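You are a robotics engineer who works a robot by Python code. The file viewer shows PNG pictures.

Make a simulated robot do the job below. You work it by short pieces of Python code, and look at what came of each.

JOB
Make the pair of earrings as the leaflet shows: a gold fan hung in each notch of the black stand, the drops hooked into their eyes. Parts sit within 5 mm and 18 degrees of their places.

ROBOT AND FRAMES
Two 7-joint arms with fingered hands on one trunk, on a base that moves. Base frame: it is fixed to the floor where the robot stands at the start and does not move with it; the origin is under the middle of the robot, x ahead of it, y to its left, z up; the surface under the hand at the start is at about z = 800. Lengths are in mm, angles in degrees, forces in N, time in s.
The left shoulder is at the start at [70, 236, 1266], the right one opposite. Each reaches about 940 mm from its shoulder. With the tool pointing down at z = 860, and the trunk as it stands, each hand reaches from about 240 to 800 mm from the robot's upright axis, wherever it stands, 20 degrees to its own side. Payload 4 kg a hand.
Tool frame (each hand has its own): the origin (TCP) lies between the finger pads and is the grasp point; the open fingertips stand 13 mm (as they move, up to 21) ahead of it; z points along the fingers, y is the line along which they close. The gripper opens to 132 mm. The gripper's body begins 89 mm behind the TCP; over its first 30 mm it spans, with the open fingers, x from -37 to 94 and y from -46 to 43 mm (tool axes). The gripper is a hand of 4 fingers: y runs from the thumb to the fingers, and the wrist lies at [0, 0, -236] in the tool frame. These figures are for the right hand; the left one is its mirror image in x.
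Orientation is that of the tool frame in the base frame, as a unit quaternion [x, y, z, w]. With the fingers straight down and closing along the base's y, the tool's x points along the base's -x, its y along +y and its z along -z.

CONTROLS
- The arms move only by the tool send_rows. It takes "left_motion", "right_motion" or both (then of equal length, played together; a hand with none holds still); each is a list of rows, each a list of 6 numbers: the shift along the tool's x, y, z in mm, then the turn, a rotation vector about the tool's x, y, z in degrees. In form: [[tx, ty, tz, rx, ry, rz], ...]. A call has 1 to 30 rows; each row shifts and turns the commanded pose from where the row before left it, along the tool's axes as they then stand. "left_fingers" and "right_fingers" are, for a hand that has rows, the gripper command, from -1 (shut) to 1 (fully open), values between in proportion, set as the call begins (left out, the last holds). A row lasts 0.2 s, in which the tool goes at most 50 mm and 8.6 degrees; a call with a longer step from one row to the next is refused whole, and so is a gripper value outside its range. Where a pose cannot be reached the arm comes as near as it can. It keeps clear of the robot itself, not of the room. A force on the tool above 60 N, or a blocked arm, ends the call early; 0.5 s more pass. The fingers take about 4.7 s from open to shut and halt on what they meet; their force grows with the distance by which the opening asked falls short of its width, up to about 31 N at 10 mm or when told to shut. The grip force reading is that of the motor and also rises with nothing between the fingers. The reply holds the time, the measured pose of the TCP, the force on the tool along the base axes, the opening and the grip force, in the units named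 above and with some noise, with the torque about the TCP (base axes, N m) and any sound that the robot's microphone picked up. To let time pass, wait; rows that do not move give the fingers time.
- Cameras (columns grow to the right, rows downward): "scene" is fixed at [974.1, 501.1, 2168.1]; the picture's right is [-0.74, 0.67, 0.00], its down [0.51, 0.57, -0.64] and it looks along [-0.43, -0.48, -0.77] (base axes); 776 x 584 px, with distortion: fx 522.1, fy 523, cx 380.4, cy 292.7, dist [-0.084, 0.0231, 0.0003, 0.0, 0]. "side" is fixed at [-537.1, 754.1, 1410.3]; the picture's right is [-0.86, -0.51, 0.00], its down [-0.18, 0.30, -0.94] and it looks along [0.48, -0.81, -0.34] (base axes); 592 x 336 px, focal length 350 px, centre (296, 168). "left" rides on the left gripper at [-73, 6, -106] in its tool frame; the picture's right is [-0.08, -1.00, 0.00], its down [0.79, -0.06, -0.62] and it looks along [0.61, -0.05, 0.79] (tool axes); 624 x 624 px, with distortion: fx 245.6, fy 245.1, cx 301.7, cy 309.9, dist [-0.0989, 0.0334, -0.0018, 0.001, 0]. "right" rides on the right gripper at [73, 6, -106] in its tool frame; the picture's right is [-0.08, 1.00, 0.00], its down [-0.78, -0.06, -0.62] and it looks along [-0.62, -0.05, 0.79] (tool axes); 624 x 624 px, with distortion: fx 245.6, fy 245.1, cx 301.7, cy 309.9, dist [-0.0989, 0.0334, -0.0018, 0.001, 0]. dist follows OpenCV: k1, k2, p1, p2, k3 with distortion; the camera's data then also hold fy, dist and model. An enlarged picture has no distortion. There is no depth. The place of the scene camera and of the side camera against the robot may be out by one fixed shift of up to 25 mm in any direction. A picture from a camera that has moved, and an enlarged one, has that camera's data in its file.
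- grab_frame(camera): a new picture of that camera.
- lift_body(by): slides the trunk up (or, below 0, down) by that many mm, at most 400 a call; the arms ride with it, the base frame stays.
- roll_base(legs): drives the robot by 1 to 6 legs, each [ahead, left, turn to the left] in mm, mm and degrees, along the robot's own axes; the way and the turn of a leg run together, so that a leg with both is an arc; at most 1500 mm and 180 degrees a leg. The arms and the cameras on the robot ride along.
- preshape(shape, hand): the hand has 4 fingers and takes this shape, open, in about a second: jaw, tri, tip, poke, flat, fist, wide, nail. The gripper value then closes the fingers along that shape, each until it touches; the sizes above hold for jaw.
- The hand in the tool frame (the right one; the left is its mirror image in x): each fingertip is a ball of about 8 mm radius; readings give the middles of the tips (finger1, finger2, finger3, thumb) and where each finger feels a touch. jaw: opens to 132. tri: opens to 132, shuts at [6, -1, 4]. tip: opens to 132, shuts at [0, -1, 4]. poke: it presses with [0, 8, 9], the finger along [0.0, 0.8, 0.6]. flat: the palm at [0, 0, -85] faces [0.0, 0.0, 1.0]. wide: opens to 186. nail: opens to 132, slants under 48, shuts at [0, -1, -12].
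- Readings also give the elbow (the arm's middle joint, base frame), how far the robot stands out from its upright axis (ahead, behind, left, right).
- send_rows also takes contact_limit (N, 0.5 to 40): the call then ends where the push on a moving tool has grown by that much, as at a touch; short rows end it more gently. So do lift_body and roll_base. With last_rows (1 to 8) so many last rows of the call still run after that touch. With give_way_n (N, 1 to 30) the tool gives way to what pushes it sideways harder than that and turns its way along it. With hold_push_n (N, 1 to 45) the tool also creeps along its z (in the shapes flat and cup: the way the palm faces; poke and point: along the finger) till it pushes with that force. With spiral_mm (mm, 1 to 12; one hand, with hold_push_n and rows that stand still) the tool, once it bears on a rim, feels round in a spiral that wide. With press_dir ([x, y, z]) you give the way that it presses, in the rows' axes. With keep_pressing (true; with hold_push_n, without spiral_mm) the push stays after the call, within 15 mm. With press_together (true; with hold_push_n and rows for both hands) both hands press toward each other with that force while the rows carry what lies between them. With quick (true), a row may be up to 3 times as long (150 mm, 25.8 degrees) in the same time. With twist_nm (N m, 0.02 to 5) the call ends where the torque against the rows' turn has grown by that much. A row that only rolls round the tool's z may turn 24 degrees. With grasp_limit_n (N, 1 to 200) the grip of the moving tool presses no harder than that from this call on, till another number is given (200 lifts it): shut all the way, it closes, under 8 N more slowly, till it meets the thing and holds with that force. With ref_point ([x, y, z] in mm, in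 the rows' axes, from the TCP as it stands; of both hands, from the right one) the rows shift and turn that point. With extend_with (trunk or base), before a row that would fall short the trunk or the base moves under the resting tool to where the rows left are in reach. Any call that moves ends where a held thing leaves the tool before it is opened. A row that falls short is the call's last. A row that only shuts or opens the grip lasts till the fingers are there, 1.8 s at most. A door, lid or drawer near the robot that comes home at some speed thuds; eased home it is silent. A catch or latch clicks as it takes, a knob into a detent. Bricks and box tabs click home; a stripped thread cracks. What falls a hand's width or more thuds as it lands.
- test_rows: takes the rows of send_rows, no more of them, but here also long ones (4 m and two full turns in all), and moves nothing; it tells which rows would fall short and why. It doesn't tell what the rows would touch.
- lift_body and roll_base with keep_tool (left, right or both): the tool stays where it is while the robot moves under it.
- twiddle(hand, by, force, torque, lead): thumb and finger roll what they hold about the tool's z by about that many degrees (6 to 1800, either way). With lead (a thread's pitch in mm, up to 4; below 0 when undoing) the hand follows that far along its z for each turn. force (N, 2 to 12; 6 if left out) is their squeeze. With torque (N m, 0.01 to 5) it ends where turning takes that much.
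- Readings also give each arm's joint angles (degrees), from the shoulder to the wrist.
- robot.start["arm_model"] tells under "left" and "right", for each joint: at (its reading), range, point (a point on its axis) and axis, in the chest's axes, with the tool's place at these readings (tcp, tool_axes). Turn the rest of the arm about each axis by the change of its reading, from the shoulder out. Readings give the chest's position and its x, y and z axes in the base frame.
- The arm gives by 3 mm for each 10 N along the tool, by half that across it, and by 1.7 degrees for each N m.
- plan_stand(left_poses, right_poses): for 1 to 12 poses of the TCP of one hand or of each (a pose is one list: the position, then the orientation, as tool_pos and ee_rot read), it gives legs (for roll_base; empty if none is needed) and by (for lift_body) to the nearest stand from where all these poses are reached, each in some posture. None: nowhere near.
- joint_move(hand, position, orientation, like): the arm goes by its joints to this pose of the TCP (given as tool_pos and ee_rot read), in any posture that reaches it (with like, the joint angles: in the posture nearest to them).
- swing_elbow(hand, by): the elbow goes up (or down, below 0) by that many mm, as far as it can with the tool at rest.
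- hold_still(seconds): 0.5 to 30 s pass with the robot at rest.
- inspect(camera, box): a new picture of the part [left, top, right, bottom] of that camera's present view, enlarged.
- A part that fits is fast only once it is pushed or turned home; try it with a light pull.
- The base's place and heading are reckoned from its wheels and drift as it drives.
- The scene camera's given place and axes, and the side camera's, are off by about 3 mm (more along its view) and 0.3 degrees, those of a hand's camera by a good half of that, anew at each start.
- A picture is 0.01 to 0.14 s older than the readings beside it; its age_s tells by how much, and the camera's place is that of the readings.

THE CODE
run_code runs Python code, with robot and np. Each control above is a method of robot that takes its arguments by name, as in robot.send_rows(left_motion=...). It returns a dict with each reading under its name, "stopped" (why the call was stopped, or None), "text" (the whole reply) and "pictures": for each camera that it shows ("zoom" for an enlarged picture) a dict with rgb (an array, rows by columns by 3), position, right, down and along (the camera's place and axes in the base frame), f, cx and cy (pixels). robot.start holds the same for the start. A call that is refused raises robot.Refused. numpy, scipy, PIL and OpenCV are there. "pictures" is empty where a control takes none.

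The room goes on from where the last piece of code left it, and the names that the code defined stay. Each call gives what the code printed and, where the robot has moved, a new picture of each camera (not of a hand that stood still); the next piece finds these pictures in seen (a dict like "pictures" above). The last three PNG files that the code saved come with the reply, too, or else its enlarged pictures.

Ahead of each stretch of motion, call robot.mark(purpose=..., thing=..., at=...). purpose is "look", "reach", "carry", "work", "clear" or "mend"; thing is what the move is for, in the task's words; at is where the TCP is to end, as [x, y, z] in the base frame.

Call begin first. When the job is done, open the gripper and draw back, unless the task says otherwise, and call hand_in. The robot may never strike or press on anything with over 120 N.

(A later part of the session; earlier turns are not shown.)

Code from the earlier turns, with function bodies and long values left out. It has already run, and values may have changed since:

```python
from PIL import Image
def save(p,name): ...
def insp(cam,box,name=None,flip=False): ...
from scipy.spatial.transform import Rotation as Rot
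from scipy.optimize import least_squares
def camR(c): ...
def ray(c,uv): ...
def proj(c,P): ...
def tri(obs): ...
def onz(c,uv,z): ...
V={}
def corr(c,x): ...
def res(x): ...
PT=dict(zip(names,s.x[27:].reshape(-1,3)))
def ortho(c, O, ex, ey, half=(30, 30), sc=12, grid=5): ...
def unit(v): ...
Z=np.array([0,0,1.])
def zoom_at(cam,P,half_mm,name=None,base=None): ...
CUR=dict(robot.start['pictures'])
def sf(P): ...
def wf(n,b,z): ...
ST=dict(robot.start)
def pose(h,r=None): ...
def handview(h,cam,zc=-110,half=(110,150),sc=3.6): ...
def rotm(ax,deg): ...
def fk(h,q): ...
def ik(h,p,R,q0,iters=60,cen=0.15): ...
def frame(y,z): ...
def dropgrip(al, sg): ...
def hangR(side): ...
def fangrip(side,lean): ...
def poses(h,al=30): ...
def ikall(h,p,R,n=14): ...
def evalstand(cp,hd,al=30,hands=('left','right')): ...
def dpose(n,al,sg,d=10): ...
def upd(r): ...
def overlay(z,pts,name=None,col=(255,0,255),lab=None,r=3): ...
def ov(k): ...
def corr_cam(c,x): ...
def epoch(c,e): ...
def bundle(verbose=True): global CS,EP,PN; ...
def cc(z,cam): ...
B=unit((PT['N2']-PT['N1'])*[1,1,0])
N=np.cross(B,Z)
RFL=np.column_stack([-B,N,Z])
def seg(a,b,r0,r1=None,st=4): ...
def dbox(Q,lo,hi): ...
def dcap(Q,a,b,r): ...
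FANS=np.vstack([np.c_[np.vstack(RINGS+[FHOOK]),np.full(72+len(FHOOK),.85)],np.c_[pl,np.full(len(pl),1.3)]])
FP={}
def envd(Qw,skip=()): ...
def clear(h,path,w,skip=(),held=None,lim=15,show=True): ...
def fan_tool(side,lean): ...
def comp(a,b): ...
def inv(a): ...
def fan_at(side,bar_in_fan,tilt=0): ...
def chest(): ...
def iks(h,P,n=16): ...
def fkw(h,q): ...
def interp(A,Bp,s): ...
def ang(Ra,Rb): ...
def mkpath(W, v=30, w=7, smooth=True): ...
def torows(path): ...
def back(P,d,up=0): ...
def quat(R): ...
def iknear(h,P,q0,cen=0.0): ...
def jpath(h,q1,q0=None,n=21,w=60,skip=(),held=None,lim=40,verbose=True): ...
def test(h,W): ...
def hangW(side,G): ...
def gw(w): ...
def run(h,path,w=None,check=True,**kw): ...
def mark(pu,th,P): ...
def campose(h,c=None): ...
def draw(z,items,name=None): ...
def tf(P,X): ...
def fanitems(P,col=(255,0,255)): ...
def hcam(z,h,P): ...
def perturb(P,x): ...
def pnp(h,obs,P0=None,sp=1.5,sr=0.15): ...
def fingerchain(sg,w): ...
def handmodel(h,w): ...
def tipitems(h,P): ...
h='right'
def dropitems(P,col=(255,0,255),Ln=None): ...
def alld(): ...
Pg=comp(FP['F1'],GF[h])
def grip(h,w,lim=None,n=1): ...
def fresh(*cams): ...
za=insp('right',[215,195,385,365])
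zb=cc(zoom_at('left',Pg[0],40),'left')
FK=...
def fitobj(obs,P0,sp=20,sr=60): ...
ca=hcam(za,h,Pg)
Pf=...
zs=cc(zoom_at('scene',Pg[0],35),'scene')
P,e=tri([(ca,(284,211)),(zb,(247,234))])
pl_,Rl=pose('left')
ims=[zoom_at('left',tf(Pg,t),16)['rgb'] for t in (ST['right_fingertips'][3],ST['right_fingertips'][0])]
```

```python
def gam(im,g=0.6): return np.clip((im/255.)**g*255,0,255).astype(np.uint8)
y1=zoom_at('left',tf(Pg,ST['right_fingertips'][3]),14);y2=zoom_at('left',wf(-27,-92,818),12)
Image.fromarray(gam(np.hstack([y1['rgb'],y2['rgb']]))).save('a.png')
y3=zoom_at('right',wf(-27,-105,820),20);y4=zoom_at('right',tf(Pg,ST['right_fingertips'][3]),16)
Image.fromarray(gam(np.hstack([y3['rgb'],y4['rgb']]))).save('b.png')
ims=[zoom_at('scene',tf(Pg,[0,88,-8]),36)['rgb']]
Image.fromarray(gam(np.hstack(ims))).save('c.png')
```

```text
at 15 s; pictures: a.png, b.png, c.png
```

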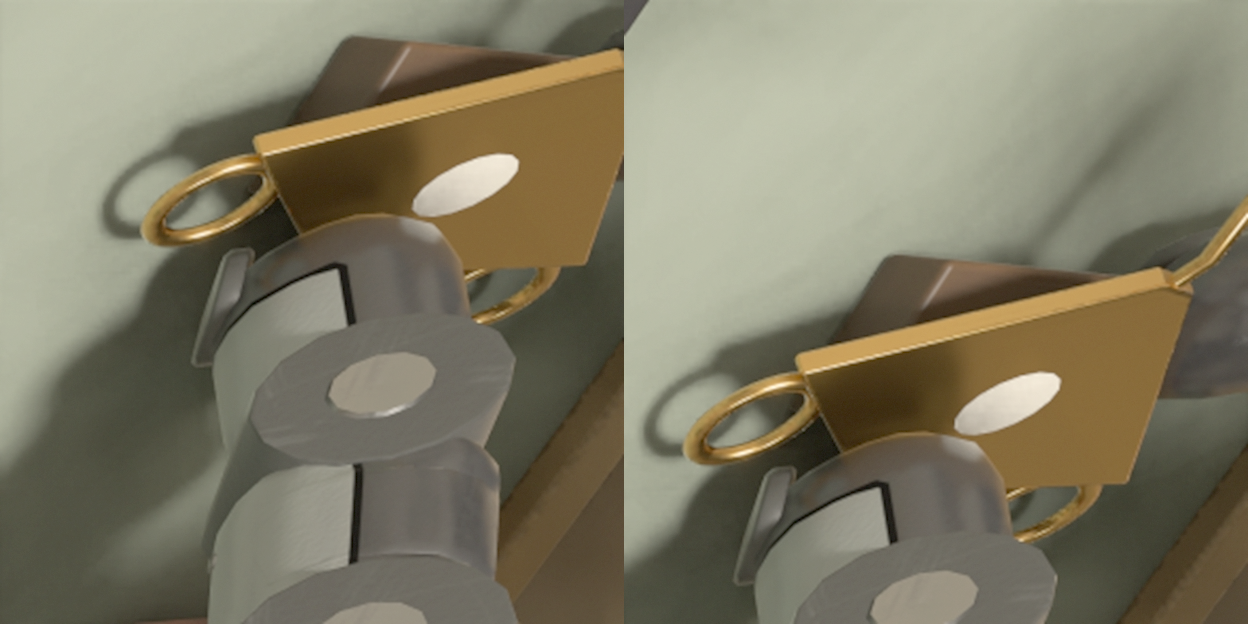

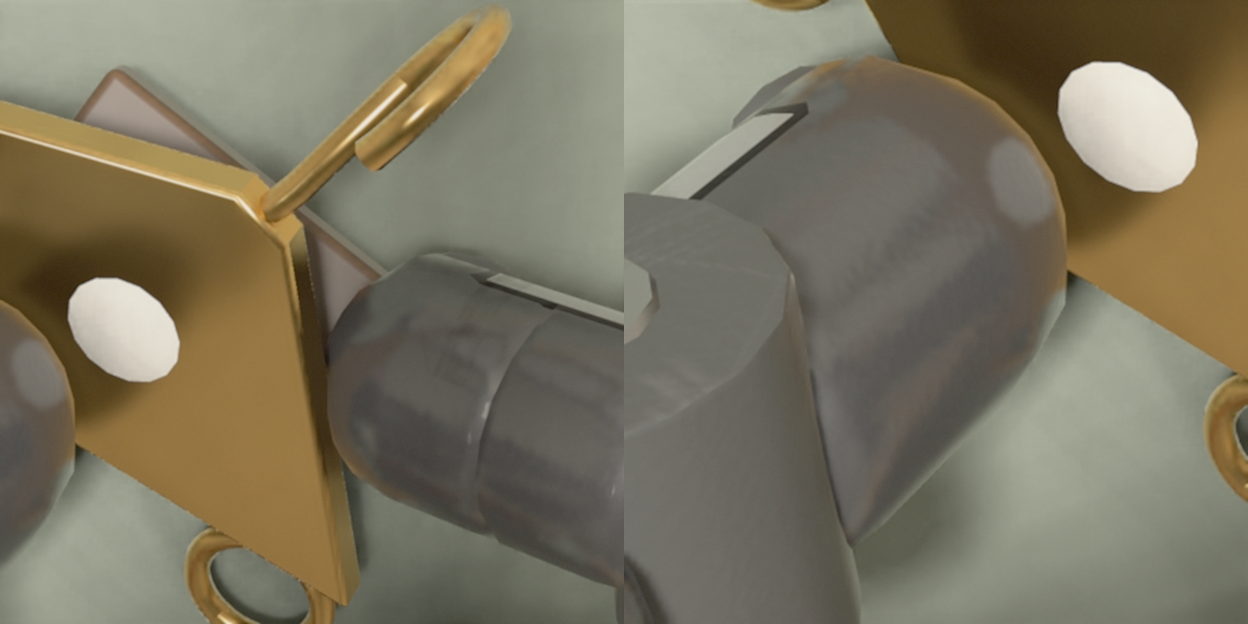

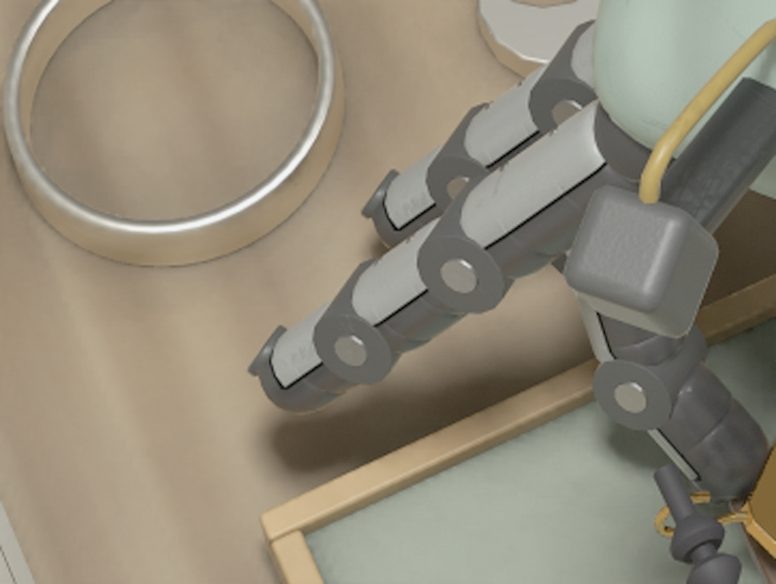

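```python
# left camera: remove its reading noise with the fan's features
Y1=cc(y1,'left');Y2=cc(y2,'left');Y3=hcam(y3,h,Pg);Y4=hcam(y4,h,Pg)
print(proj(Y1,tf(Pf,[FK['e2'],FK['p']])),'seen (208,201),(466,185)')
P,e=tri([(Y3,(118,70)),(Y2,(329,262))]);print('block top',sf(P),e)
print(sf(onz(Y3,(385,275),P[2])))
for a,b in (((240,252),(466,390)),((240,252),(490,376)),((198,364),(466,390)),((198,364),(490,376))):
    P,e=tri([(Y1,a),(zs,b)]);print(sf(P),e,tf(inv(Pg),P))
P,e=tri([(Y1,(240,252)),(Y4,(189,66))]);print(sf(P),e,tf(inv(Pg),P))
for uv in((232,252),(252,252),(195,362)):
    o,d=ray(Y1,uv);o=tf(inv(Pg),o);d=Pg[1].T@d
    print(uv,d,[ (o+d*(x-o[0])/d[0]).round(1).tolist() for x in(-6,0,6)])
```

```text
[[220.33 197.81]
 [473.2  177.3 ]] seen (208,201),(466,185)
block top [-23.81 -88.85 819.33] [0.09, 0.09]
[ -23.35 -110.28  819.33]
[-43.75 -84.97 819.44] [0.18, 0.18] [  6.49 -19.87  10.21]
[-46.07 -83.94 821.43] [2.28, 2.28] [  6.28 -22.19   7.98]
[-49.03 -85.26 821.27] [5.7, 5.7] [  3.37 -23.19   6.97]
[-51.4  -84.69 822.55] [3.22, 3.22] [  2.57 -25.2    5.27]
[-43.97 -84.36 820.17] [0.07, 0.07] [  6.99 -20.47   9.63]
(232, 252) [-0.72  0.5   0.48] [[-6.0, -11.8, 19.0], [0.0, -16.0, 14.9], [6.0, -20.1, 10.9]]
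(252, 252) [-0.72  0.5   0.48] [[-6.0, -10.9, 17.6], [0.0, -15.0, 13.5], [6.0, -19.2, 9.5]]
(195, 362) [-0.73  0.49  0.48] [[-6.0, -22.7, 8.3], [0.0, -26.7, 4.4], [6.0, -30.7, 0.5]]
at 15 s; pictures: none, as the robot has not moved
```

```python
h='right'
P1=(Pg[0]+8*Z,Pg[1]);P2=(Pg[0]+24*Z-3*N,Pg[1])
path=mkpath([Pg,P1,P2],[2.5,4],3)
clear(h,path,14,skip=('F1',),lim=16)
mark('carry','right gold fan',P2)
r=run(h,path);print(r['right_fingertips'],r.get('right_touch'))
za=insp('right',[215,195,385,365],'a.png')
zb=zoom_at('left',P2[0],40,'b.png');zs=cc(zoom_at('scene',P2[0],35,'c.png'),'scene')
```

```text
clear: finger-blocks -4.5@0, thumb-blocks 2.1@0, finger-floor 2.5@0, thumb-floor 2.7@0, spare-bangle 5.7@0, finger-table 12.8@0, thumb-table 13.0@0, finger-rim 14.4@0, cam-bar 15.4@0
STOPPED stopped in row 8 (right hand): the held thing left the tool; the commanded pose is now the measured one
time: 16.6
left_tool_pos: [715.6, 441.4, 1183.0]
left_ee_rot: [0.131, 0.991, 0.0, -0.002]
left_ft_force: [0.3, 0.0, -0.3]
left_torque: [0.01, 0.04, -0.01]
left_grip_width: 131.8
left_gripper_force: 0.1
left_shape: tip
left_fingertips: [[-22.9, 103.6, -11.6], [0.3, 73.9, 4.8], [22.7, 104.1, -11.2], [0.1, -76.8, 4.1]]
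left_joint angles: [-25.1, 140.5, 21.0, 120.1, -53.3, 30.6, -118.6]
left_elbow: [510.1, 626.3, 1612.4]
right_tool_pos: [650.8, -24.9, 847.4]
right_ee_rot: [0.955, 0.227, 0.187, -0.045]
right_ft_force: [0.7, 0.6, -0.5]
right_torque: [0.02, 0.02, 0.0]
right_grip_width: 1.7
right_gripper_force: 0.6
right_shape: tip
right_fingertips: [[23.5, 101.6, -12.3], [0.1, 8.8, 4.6], [-23.0, 101.7, -10.6], [-0.4, -11.5, 4.0]]
right_touch: [-, [0.6, 0.1, 3.7], -, [0.3, -1.5, 6.6]]
right_joint angles: [31.6, 40.5, -53.4, 98.2, -58.3, -37.8, 162.0]
right_elbow: [299.6, -238.5, 1150.1]
right joints allow a turn about the tool's z of: [70.0, -360.0]
trunk travel left (down, up): [-859.0, 81.0]
robot x, y, heading: [190.1, 250.0, -15.1]
stands out: [610.0, 288.0, 531.0, 526.0]
chest position: [193.7, 247.6, 1380.3]
chest axes: [[0.9657, -0.2597, -0.003], [0.2597, 0.9657, -0.0003], [0.0029, -0.0005, 1.0]]
stopped in row 8 (right hand): the held thing left the tool; the commanded pose is now the measured one
[[23.5, 101.6, -12.3], [0.1, 8.8, 4.6], [-23.0, 101.7, -10.6], [-0.4, -11.5, 4.0]] [None, [0.6, 0.1, 3.7], None, [0.3, -1.5, 6.6]]
at 17 s; pictures: scene, right, side, a.png, b.png, c.png
```

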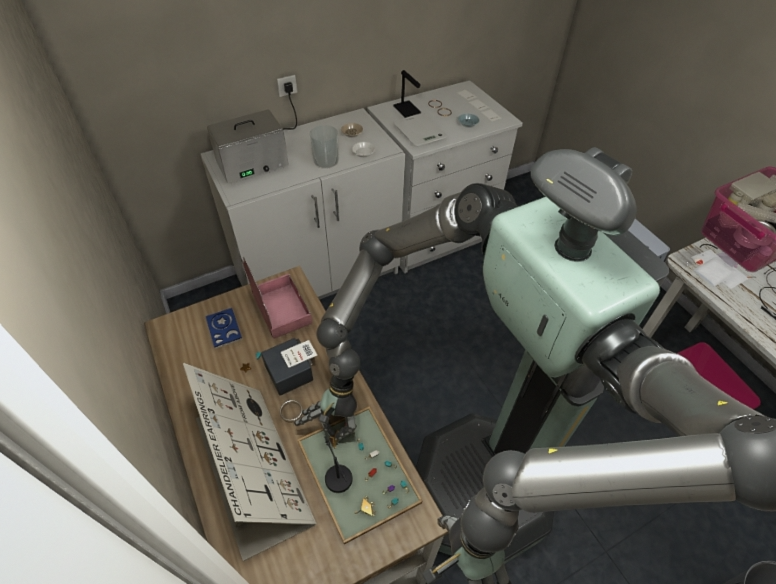

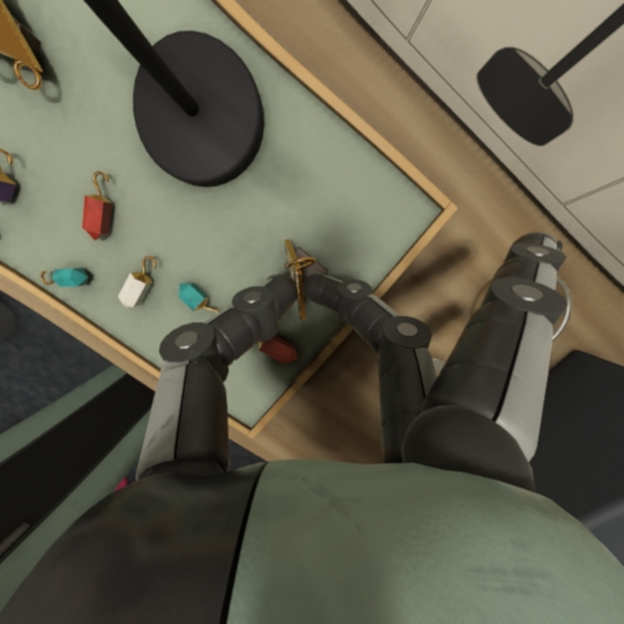

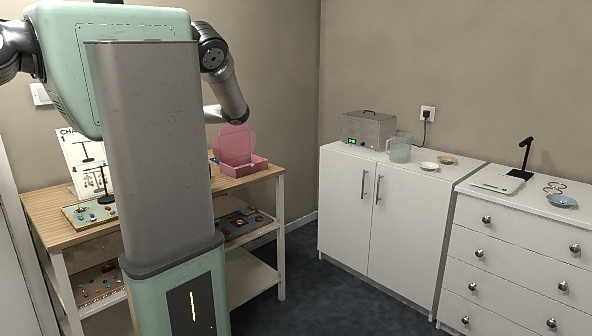

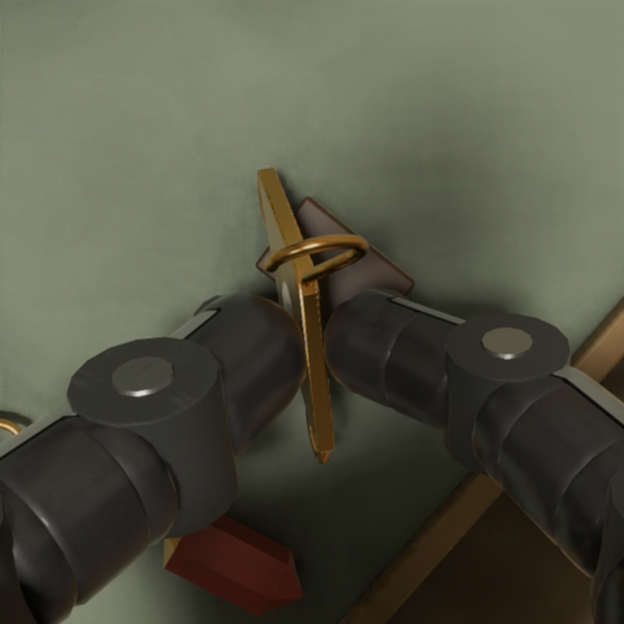

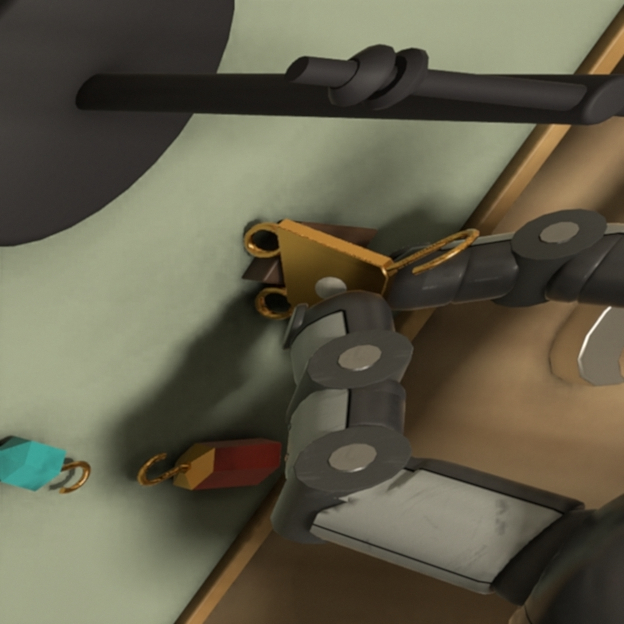

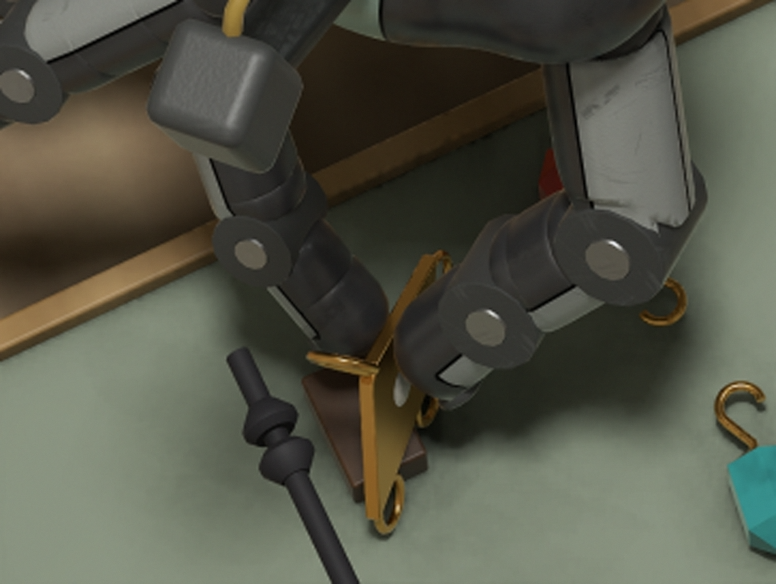

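```python
r=upd(robot.hold_still(seconds=0.5));print(r['time'],r['right_grip_width'],r['right_gripper_force'],r['right_fingertips'],r.get('right_touch'),sf(pose(h)[0]))
za=insp('right',[250,225,350,325],'a.png')
zb=zoom_at('left',P2[0],28,'b.png');zs=cc(zoom_at('scene',P2[0],30,'c.png'),'scene')
```

```text
17.1 0.4 7.3 [[23.8, 98.1, -7.9], [-0.2, 7.7, 4.8], [-23.1, 98.5, -8.0], [0.2, -10.0, 2.9]] [None, [0.0, 0.6, 4.1], None, [0.2, -2.1, 5.2]] [ -38.67 -103.12  847.2 ]
at 17 s; pictures: scene, side, a.png, b.png, c.png
```

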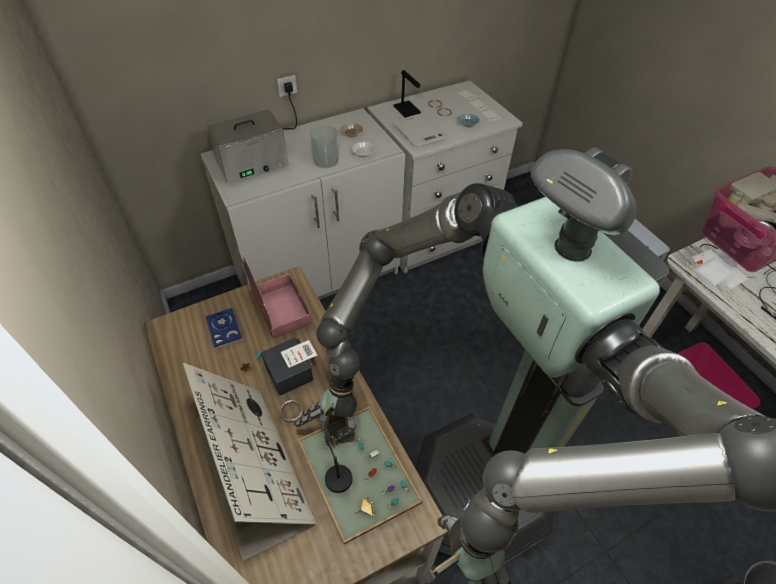

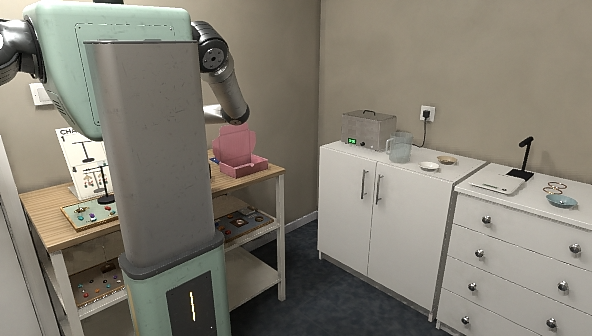

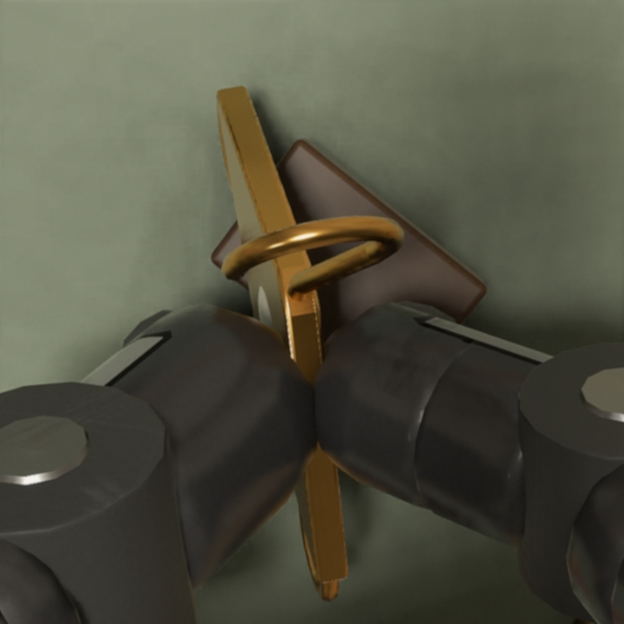

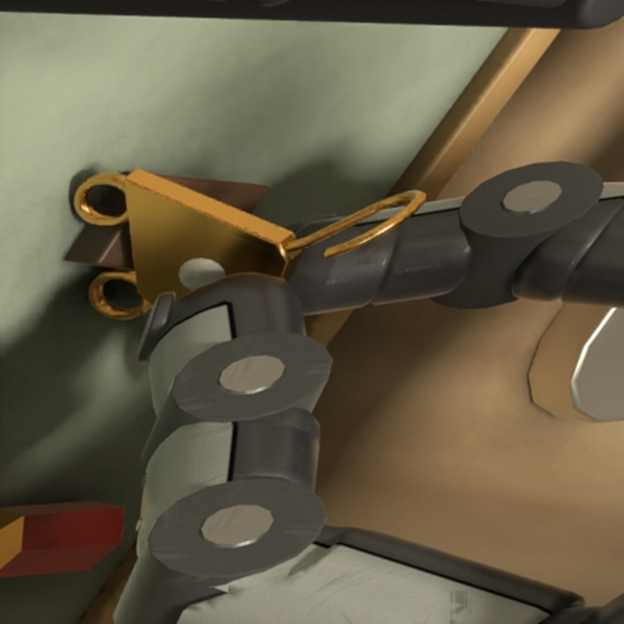

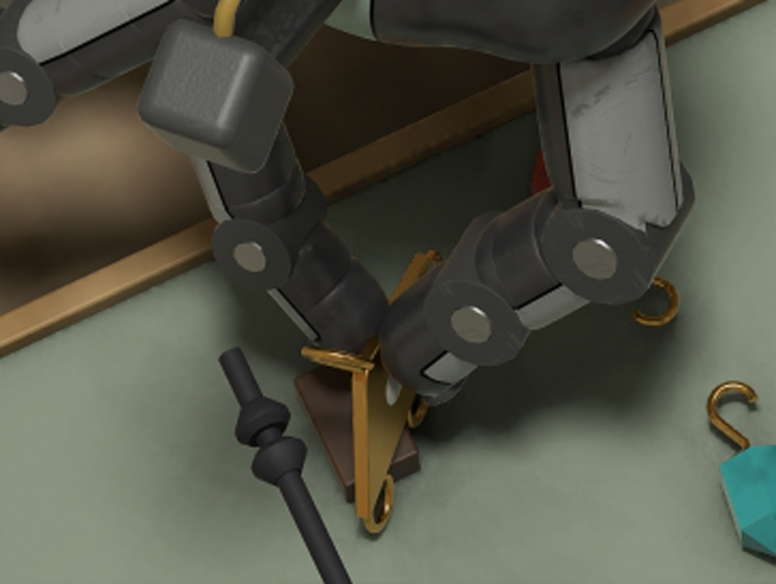

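```python
def withext(z,c):
    z=dict(z)
    for k in('position','right','down','along'): z[k]=c[k]
    return z
LC=cc(V['L_a'],'left')
BLK=onz(Y3,(118,70),820)
TP=pnp(h,[(za,BLK,(300,141))],(P2[0]-3*Z,P2[1]))
ca=hcam(za,h,TP);cb=withext(zb,LC)
FK.update({'m0':[23.7,13.5,0],'m2':[-23.7,13.5,0]})
ey=unit([0.65,0,-0.76]);R0=TP[1]@np.column_stack([np.cross(ey,[0,-1,0]),ey,[0,-1,0]])
Pf=fitobj([(ca,FK['m2'],(231,89)),(ca,FK['m0'],(332,579)),(ca,FK['root'],(297,287)),(ca,FK['tip'],(232,272)),(cb,FK['e2'],(107,199)),(cb,FK['e1'],(121,295)),(cb,FK['root'],(288,246)),(cb,FK['tip'],(329,251)),(cb,FK['m2'],(133,172)),(zs,FK['e2'],(378,504)),(zs,FK['m2'],(363,517)),(zs,FK['m0'],(424,252))],(TP[0]-R0@[8,17,0],R0))
GH=comp(inv(Pf),TP);print('tool in fan',GH[0],GH[1]);print('pinch in fan',tf(GH,[0,-1,4]))
print([sf(tf(Pf,FK[k])) for k in('e0','e1','e2')])
draw(ca,fanitems(Pf),'a.png');draw(cb,fanitems(Pf)+tipitems(h,TP),'b.png');draw(zs,fanitems(Pf)+tipitems(h,TP),'c.png');
```

```text
pnp right [ 0.6   0.73 -0.    0.   -0.    0.  ] res [-0.  -0.1] sd [0.25 0.25 1.5 ]
fit [ -2.63   4.99 -11.3    9.26   4.63   5.18] res [ 0.6  0.2  0.1 -1.8 -0.7  1.6  0.5 -1.   0.4 -0.6  0.4 -2.3  0.1  0.   0.3  0.3 -0.9 -0.3  3.  -2.3  2.4 -0.7  1.6  0.9] sd [0.17 0.19 0.23 0.37 0.38 0.38]
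tool in fan [11.88 28.16  0.04] [[-0.76  0.14 -0.63]
 [ 0.65  0.14 -0.75]
 [-0.02 -0.98 -0.2 ]]
pinch in fan [ 9.2  25.03  0.22]
[array([ -52.28, -113.8 ,  830.22]), array([-42.57, -99.86, 817.5 ]), array([-28.11, -84.33, 818.07])]
at 17 s; pictures: a.png, b.png, c.png
```

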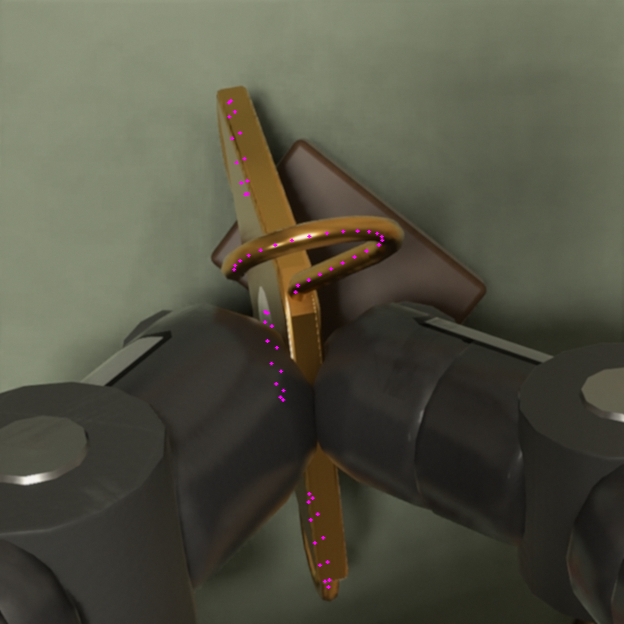

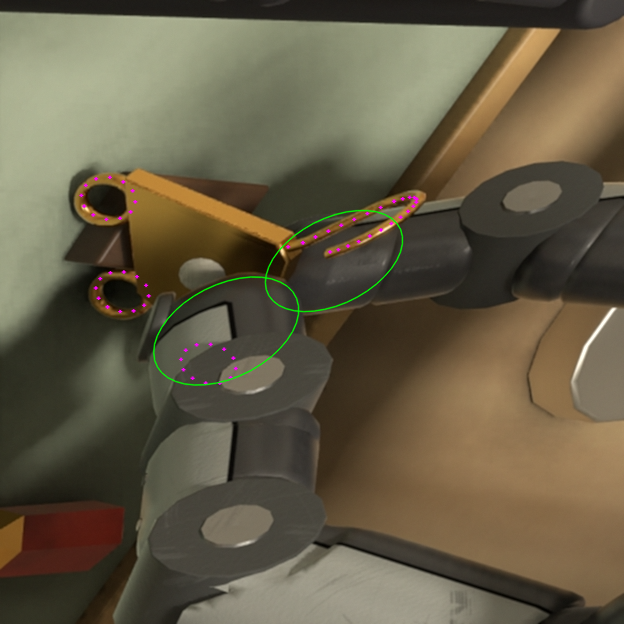

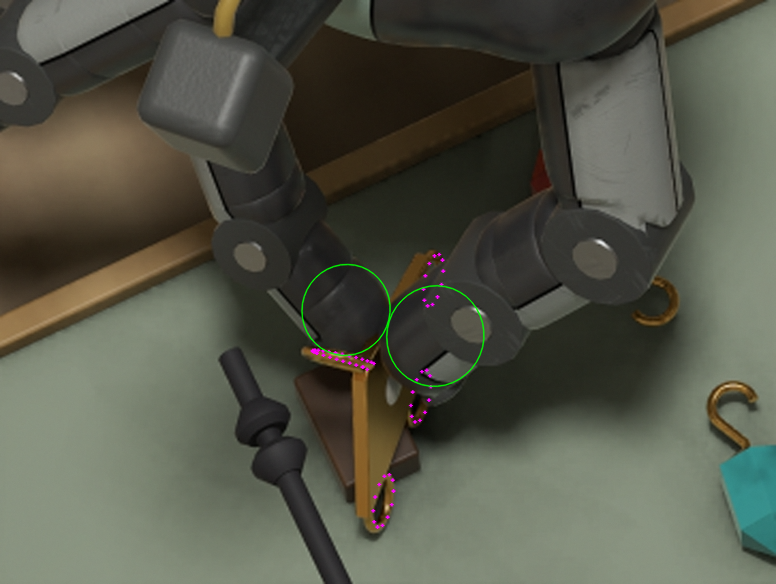

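```python
P3=(TP[0]+Pf[1]@[-3.7,-8.5,1.0],TP[1])
path=mkpath([TP,P3],3.2,3);print(len(path));clear(h,path,6,skip=('F1',),lim=16)
mark('mend','right gold fan',P3)
r=run(h,path,6);print(r['right_fingertips'],r.get('right_touch'))
za=insp('right',[250,225,350,325],'a.png')
zb=zoom_at('left',P2[0],28);draw(withext(zb,LC),fanitems(Pf)+tipitems(h,P3),'b.png')
zs=cc(zoom_at('scene',P2[0],30),'scene');draw(zs,fanitems(Pf)+tipitems(h,P3),'c.png');
```

```text
5
  clear: finger-blocks 4.9@4, thumb-blocks 9.7@4, finger-floor 14.6@4, thumb-floor 14.8@4
right t 18.4 at [ -40.1  -103.19  838.  ] err [ 1.59 -0.18 -0.57] 0.34 deg w 5.3 gf 0.1 F [-0.3, -0.2, 0.5] q [31.0, 40.0, -53.9, 97.2, -56.7, -38.0, 160.6]
[[23.2, 99.8, -10.1], [0.0, 9.8, 4.9], [-23.1, 100.1, -10.3], [0.1, -11.6, 2.9]] None
at 18 s; pictures: scene, right, side, a.png, b.png, c.png
```

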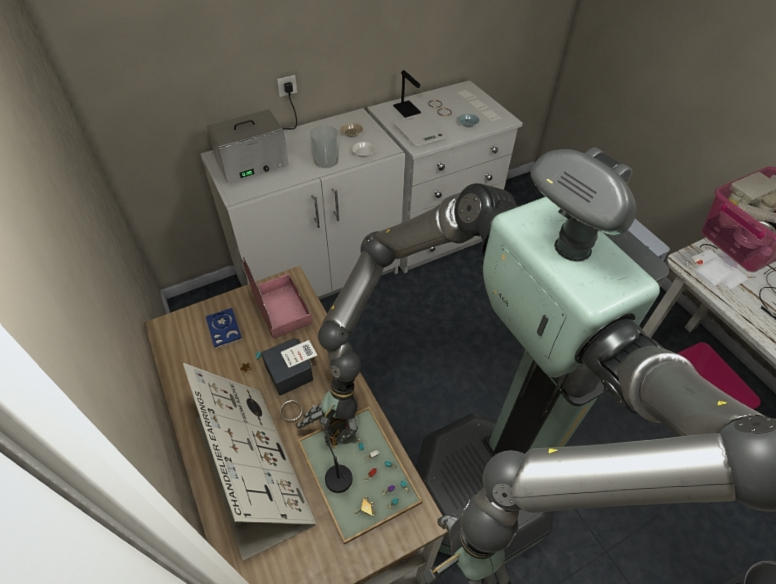

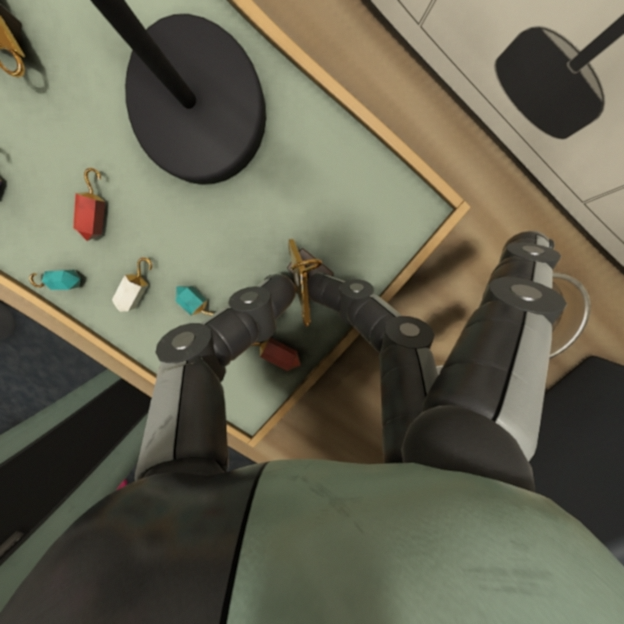

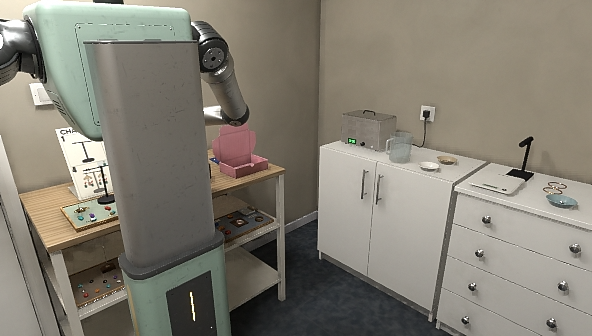

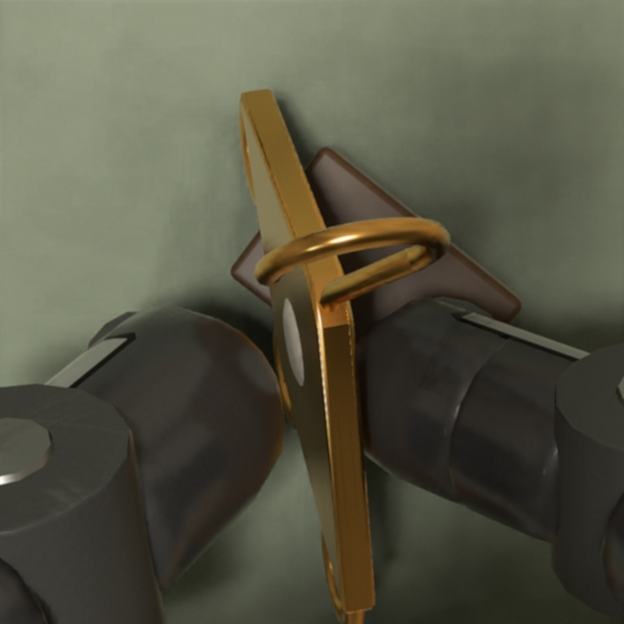

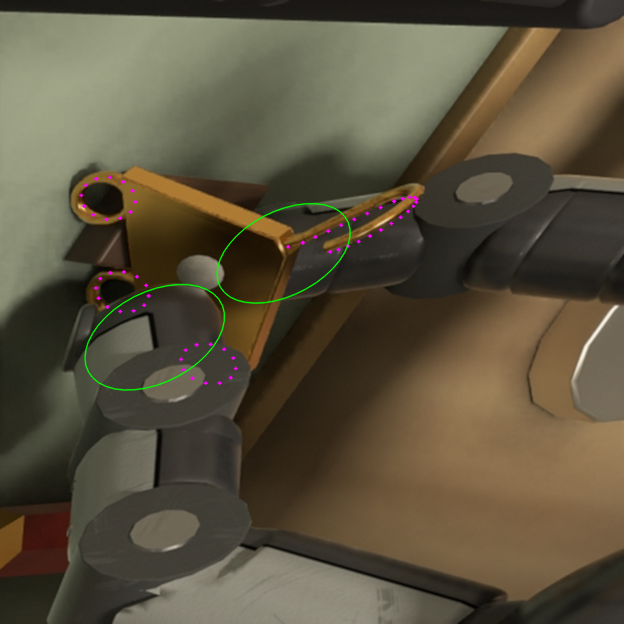

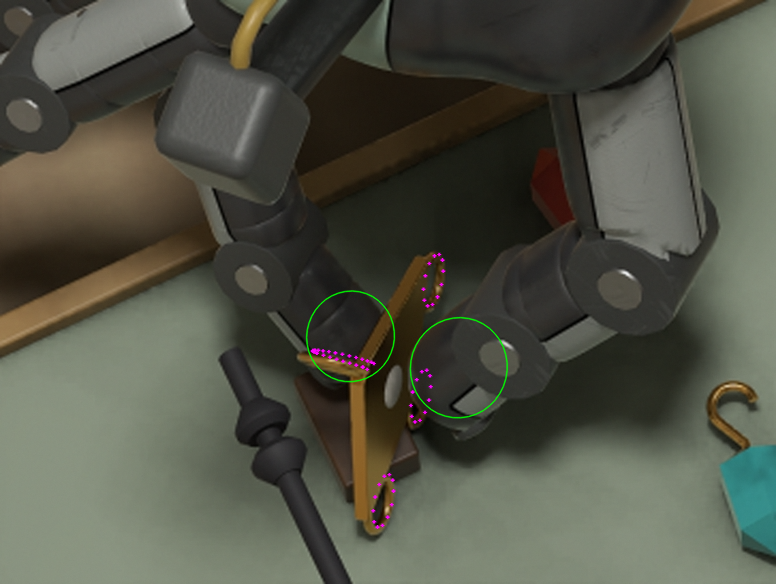

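```python
r=grip('right',0,7,n=3)
P4=(P3[0]+25*Z-6*B-2*N,P3[1])
mark('carry','right gold fan',P4)
r=run(h,mkpath([P3,(P3[0]+12*Z-1.5*N+1*B,P3[1]),P4],[6,10],3));print(r['right_fingertips'],r.get('right_touch'))
za=insp('right',[245,220,355,330],'a.png')
zb=zoom_at('left',P4[0],28,'b.png')
zs=cc(zoom_at('scene',P4[0],30,'c.png'),'scene')
```

```text
time: 19.9
right_tool_pos: [649.3, -24.6, 838.0]
right_ee_rot: [0.955, 0.227, 0.187, -0.046]
right_ft_force: [-0.2, -0.3, 0.3]
right_mean force: [-0.1, 0.16, -0.12]
right_torque: [-0.01, 0.02, 0.03]
right_grip_width: 0.0
right_gripper_force: 7.0
right_shape: tip
right_fingertips: [[23.2, 87.0, -1.1], [-0.1, 7.3, 5.4], [-22.8, 87.5, -0.3], [0.5, -8.8, 2.7]]
right_touch: [-, [-0.9, 0.5, 3.8], -, [-0.2, -1.4, 4.6]]
right_joint angles: [31.0, 40.0, -53.9, 97.2, -56.7, -38.0, 160.6]
right_elbow: [299.4, -236.4, 1146.9]
right joints allow a turn about the tool's z of: [80.0, -360.0]
right t 21.2 at [ -42.05 -108.27  862.8 ] err [ 1.64  0.74 -0.77] 0.30 deg w 0.0 gf 7.2 F [-0.2, 0.1, 0.8] q [31.8, 41.5, -52.1, 100.8, -61.4, -37.9, 164.7]
[[22.6, 80.6, 3.1], [-0.1, 7.3, 5.4], [-23.0, 77.4, 4.5], [0.5, -8.8, 2.7]] [None, [-0.1, 1.2, 4.2], None, [0.7, -2.9, 4.2]]
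at 21 s; pictures: scene, right, side, a.png, b.png, c.png
```

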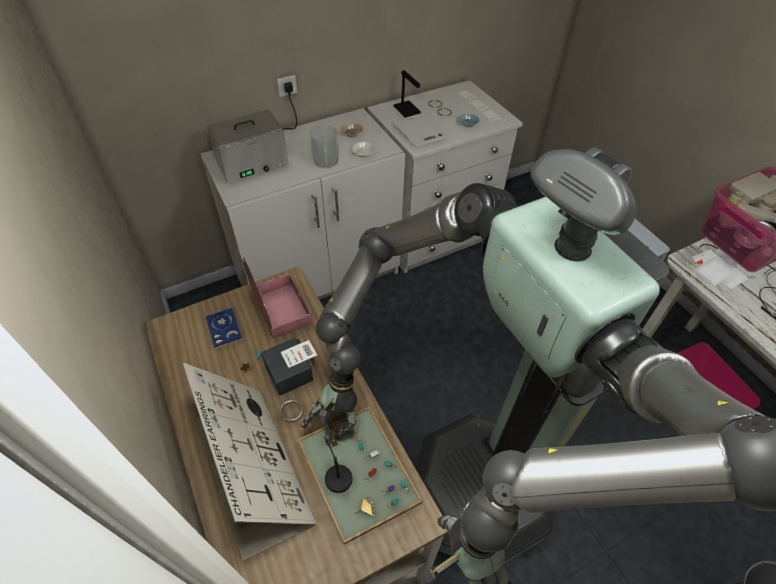

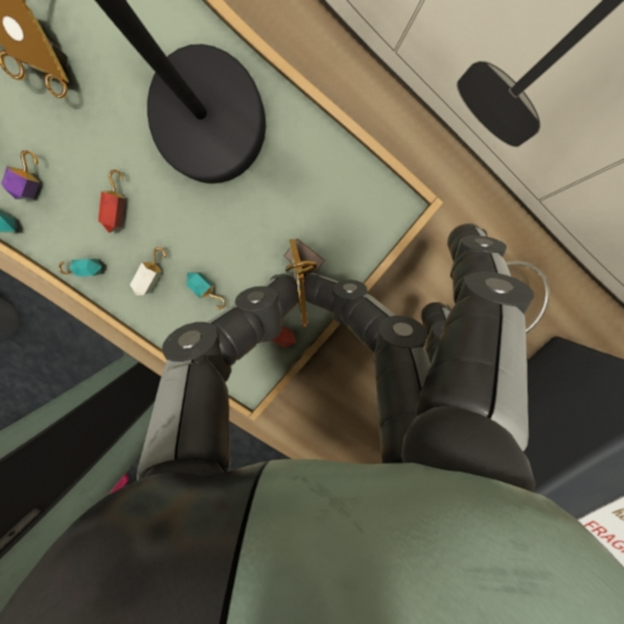

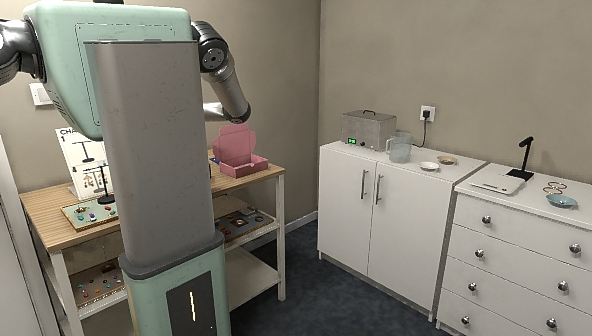

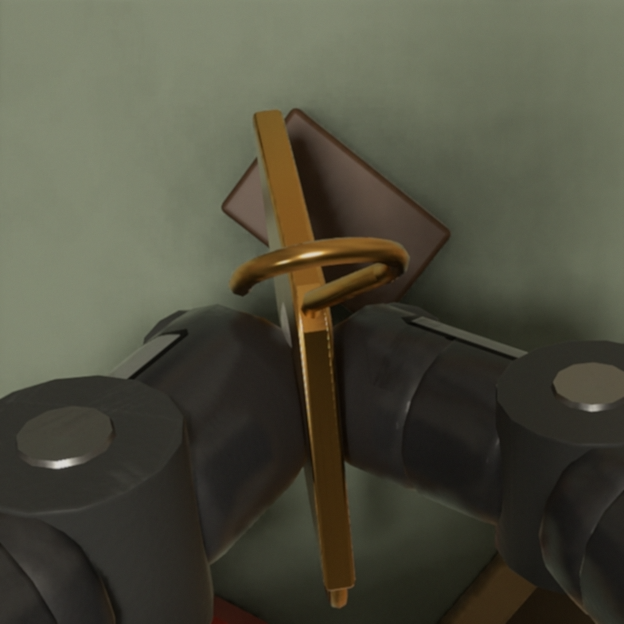

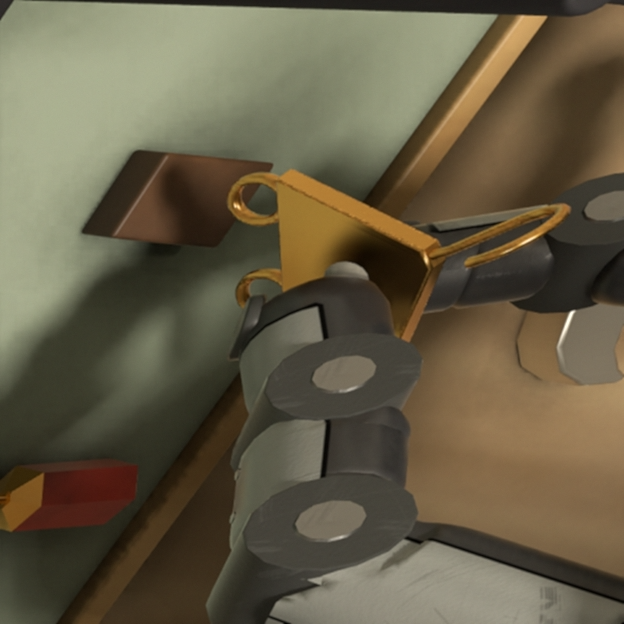

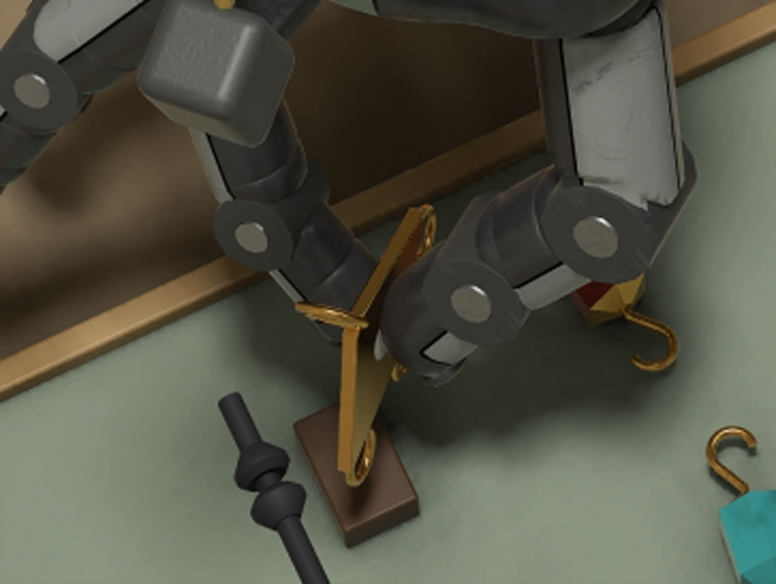

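```python
TP=pnp(h,[(za,BLK,(295,110))],P4)
ca=hcam(za,h,TP);cb=withext(zb,LC)
Pf=fitobj([(ca,FK['m2'],(267,112)),(ca,FK['m0'],(341,588)),(ca,FK['root'],(311,305)),(ca,FK['tip'],(239,289)),(cb,FK['e2'],(261,198)),(cb,FK['root'],(433,256)),(cb,FK['tip'],(468,264)),(cb,FK['m2'],(285,173)),(zs,FK['e2'],(361,457)),(zs,FK['m2'],(346,472)),(zs,FK['m0'],(415,208)),(zs,FK['tip'],(363,324))],comp(TP,inv((GH[0]+[-3.7,-8.5,0],GH[1]))))
GH=comp(inv(Pf),TP);print('tool in fan',GH[0],GH[1]);print('pinch in fan',tf(GH,[0,-1,4]))
draw(ca,fanitems(Pf),'a.png');draw(cb,fanitems(Pf)+tipitems(h,TP),'b.png')
side=-1
def heldof(G,S): return np.c_[tf(inv(G),S[:,:3]),S[:,3]]
held=heldof(GH,FANS[::2])
HW=[comp(fan_at(side,b,0),GH) for b in([-35,45,14],[-22,38,14],[0,38,14],[0,38,1],[0,46,0])]
W=[TP,(TP[0]+[0,0,15]-8*B,interp(TP,HW[0],0.35)[1])]+HW
print(test(h,W))
for i in range(len(W)-1): clear(h,mkpath(W[i:i+2],5,3),0,skip=('F1',),held=held,lim=20)
```

```text
pnp right [ 0.11 -0.67 -0.03 -0.   -0.   -0.  ] res [0.1 0. ] sd [0.26 0.28 1.5 ]
fit [ 0.87 -1.27 -1.28 -4.02 -1.58 -1.11] res [ 0.3  0.3  1.1 -3.4 -1.1  1.4 -0.2 -0.7 -0.2 -0.8 -0.4 -1.4  0.6 -1.   0.  -0.7  0.8 -1.4  0.8 -0.8  1.5  0.3  3.2 -1.6] sd [0.2  0.26 0.25 0.41 0.41 0.54]
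tool in fan [ 8.79 20.55  0.09] [[-0.75  0.1  -0.65]
 [ 0.66  0.08 -0.75]
 [-0.03 -0.99 -0.12]]
pinch in fan [ 6.1  17.47  0.58]
every row is in reach
  clear: held-blocks 15.2@0
  clear: held-bar 17.9@18
  clear: held-bar 9.2@4, thumb-bar 11.1@4
  clear: thumb-bar 2.4@6, held-bar 4.7@6, finger-bar 17.6@6, held-post 19.9@6
  clear: held-bar -2.3@4, thumb-bar 2.4@0, finger-bar 9.3@4, held-post 15.5@4
  clear: held-bar -2.5@3, thumb-bar 8.3@0, finger-bar 9.3@0, held-post 15.5@3
at 21 s; pictures: scene, side, a.png, b.png
```

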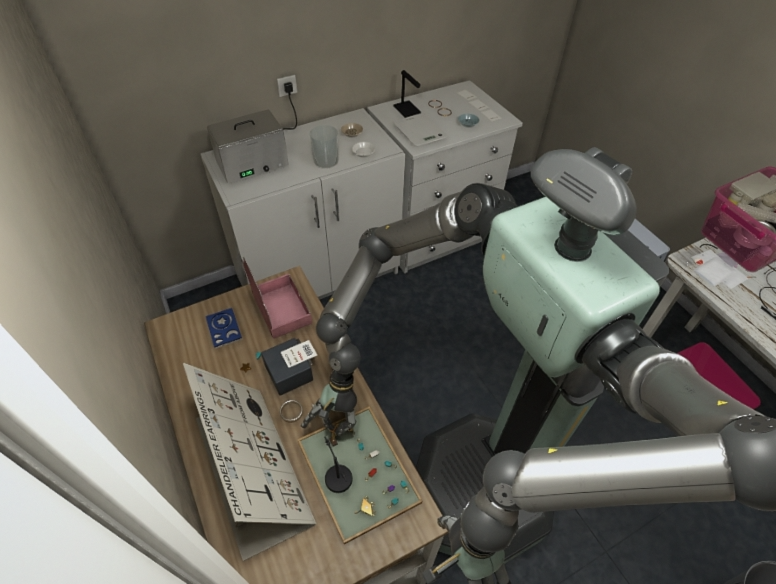

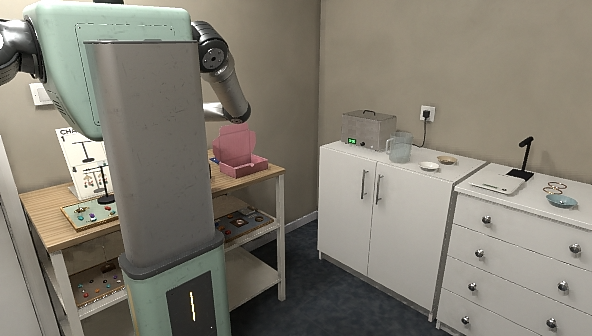

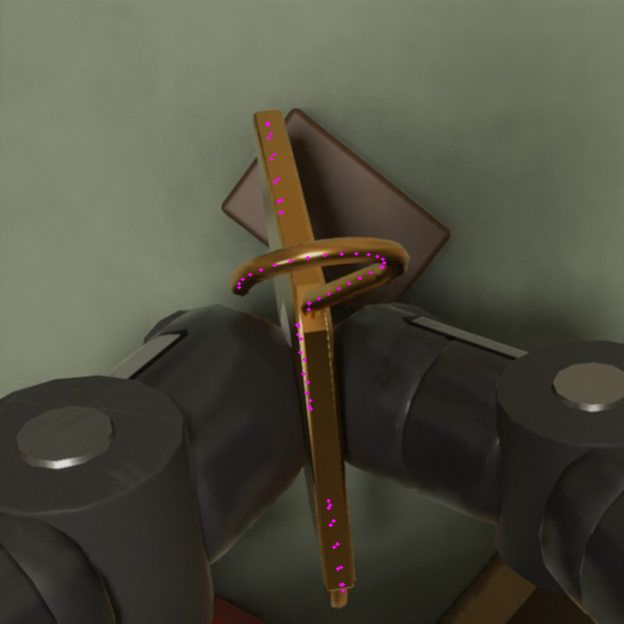

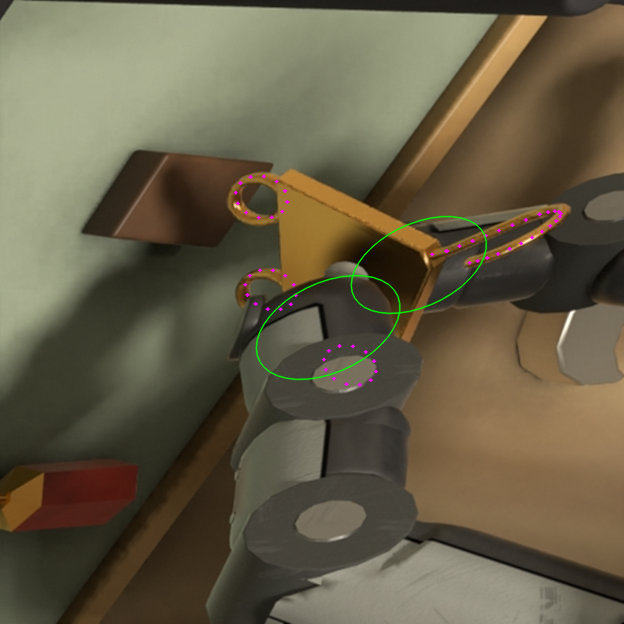

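```python
ta2=np.radians(np.linspace(-10,185,16))
FHOOK=np.vstack([seg([0,30.5,0],[0,33,0],0,st=1.5)[:,:3],seg([0,33,0],[0,42.5,-6],0,st=1.5)[:,:3],np.c_[0*ta2,43.5+6*np.sin(ta2),-6*np.cos(ta2)]]);FK['tip']=[0,43,6];FK['top']=[0,49.5,0]
HW=[comp(fan_at(side,b,0),GH) for b in([-35,48,15],[-20,43,15],[0,42,15])]
W=[TP,(TP[0]+[0,0,15]-8*B,interp(TP,HW[0],0.35)[1])]+HW
path=mkpath(W,[20,20,10,7],7);clear(h,path,0,skip=('F1',),held=held,lim=20)
mark('carry','right gold fan',comp(fan_at(side,[0,46,0],0),GH))
r=run(h,path);print(r['right_fingertips'],r.get('right_touch'))
TP=HW[-1];Pf=comp(TP,inv(GH))
def standitems(): return [('dots',[PT[k] for k in('N1','N2','E1','E2','Top')],(0,255,255))]
za=insp('right',[225,195,365,335]);draw(hcam(za,h,TP),fanitems(Pf)+standitems(),'a.png')
zb=withext(zoom_at('left',PT['N1']-15*Z,35),LC);draw(zb,fanitems(Pf)+standitems(),'b.png')
zs=cc(zoom_at('scene',PT['N1']-10*Z,30),'scene');draw(zs,fanitems(Pf)+standitems(),'c.png');
```

```text
clear: held-bar 3.9@12, thumb-bar 5.1@13, held-blocks 15.2@0
right t 24.1 at [ 14.62 -52.53 929.8 ] err [-0.29  1.32 -1.3 ] 0.29 deg w 0.0 gf 7.3 F [0.3, -0.1, -0.6] q [43.8, 39.1, -53.5, 84.2, -61.3, -1.7, 118.4]
[[22.6, 80.6, 3.1], [-0.1, 7.3, 5.4], [-23.0, 77.4, 4.5], [0.5, -8.8, 2.7]] [None, [-0.2, 1.1, 3.3], None, [-0.1, -2.0, 3.0]]
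at 24 s; pictures: scene, right, side, a.png, b.png, c.png
```

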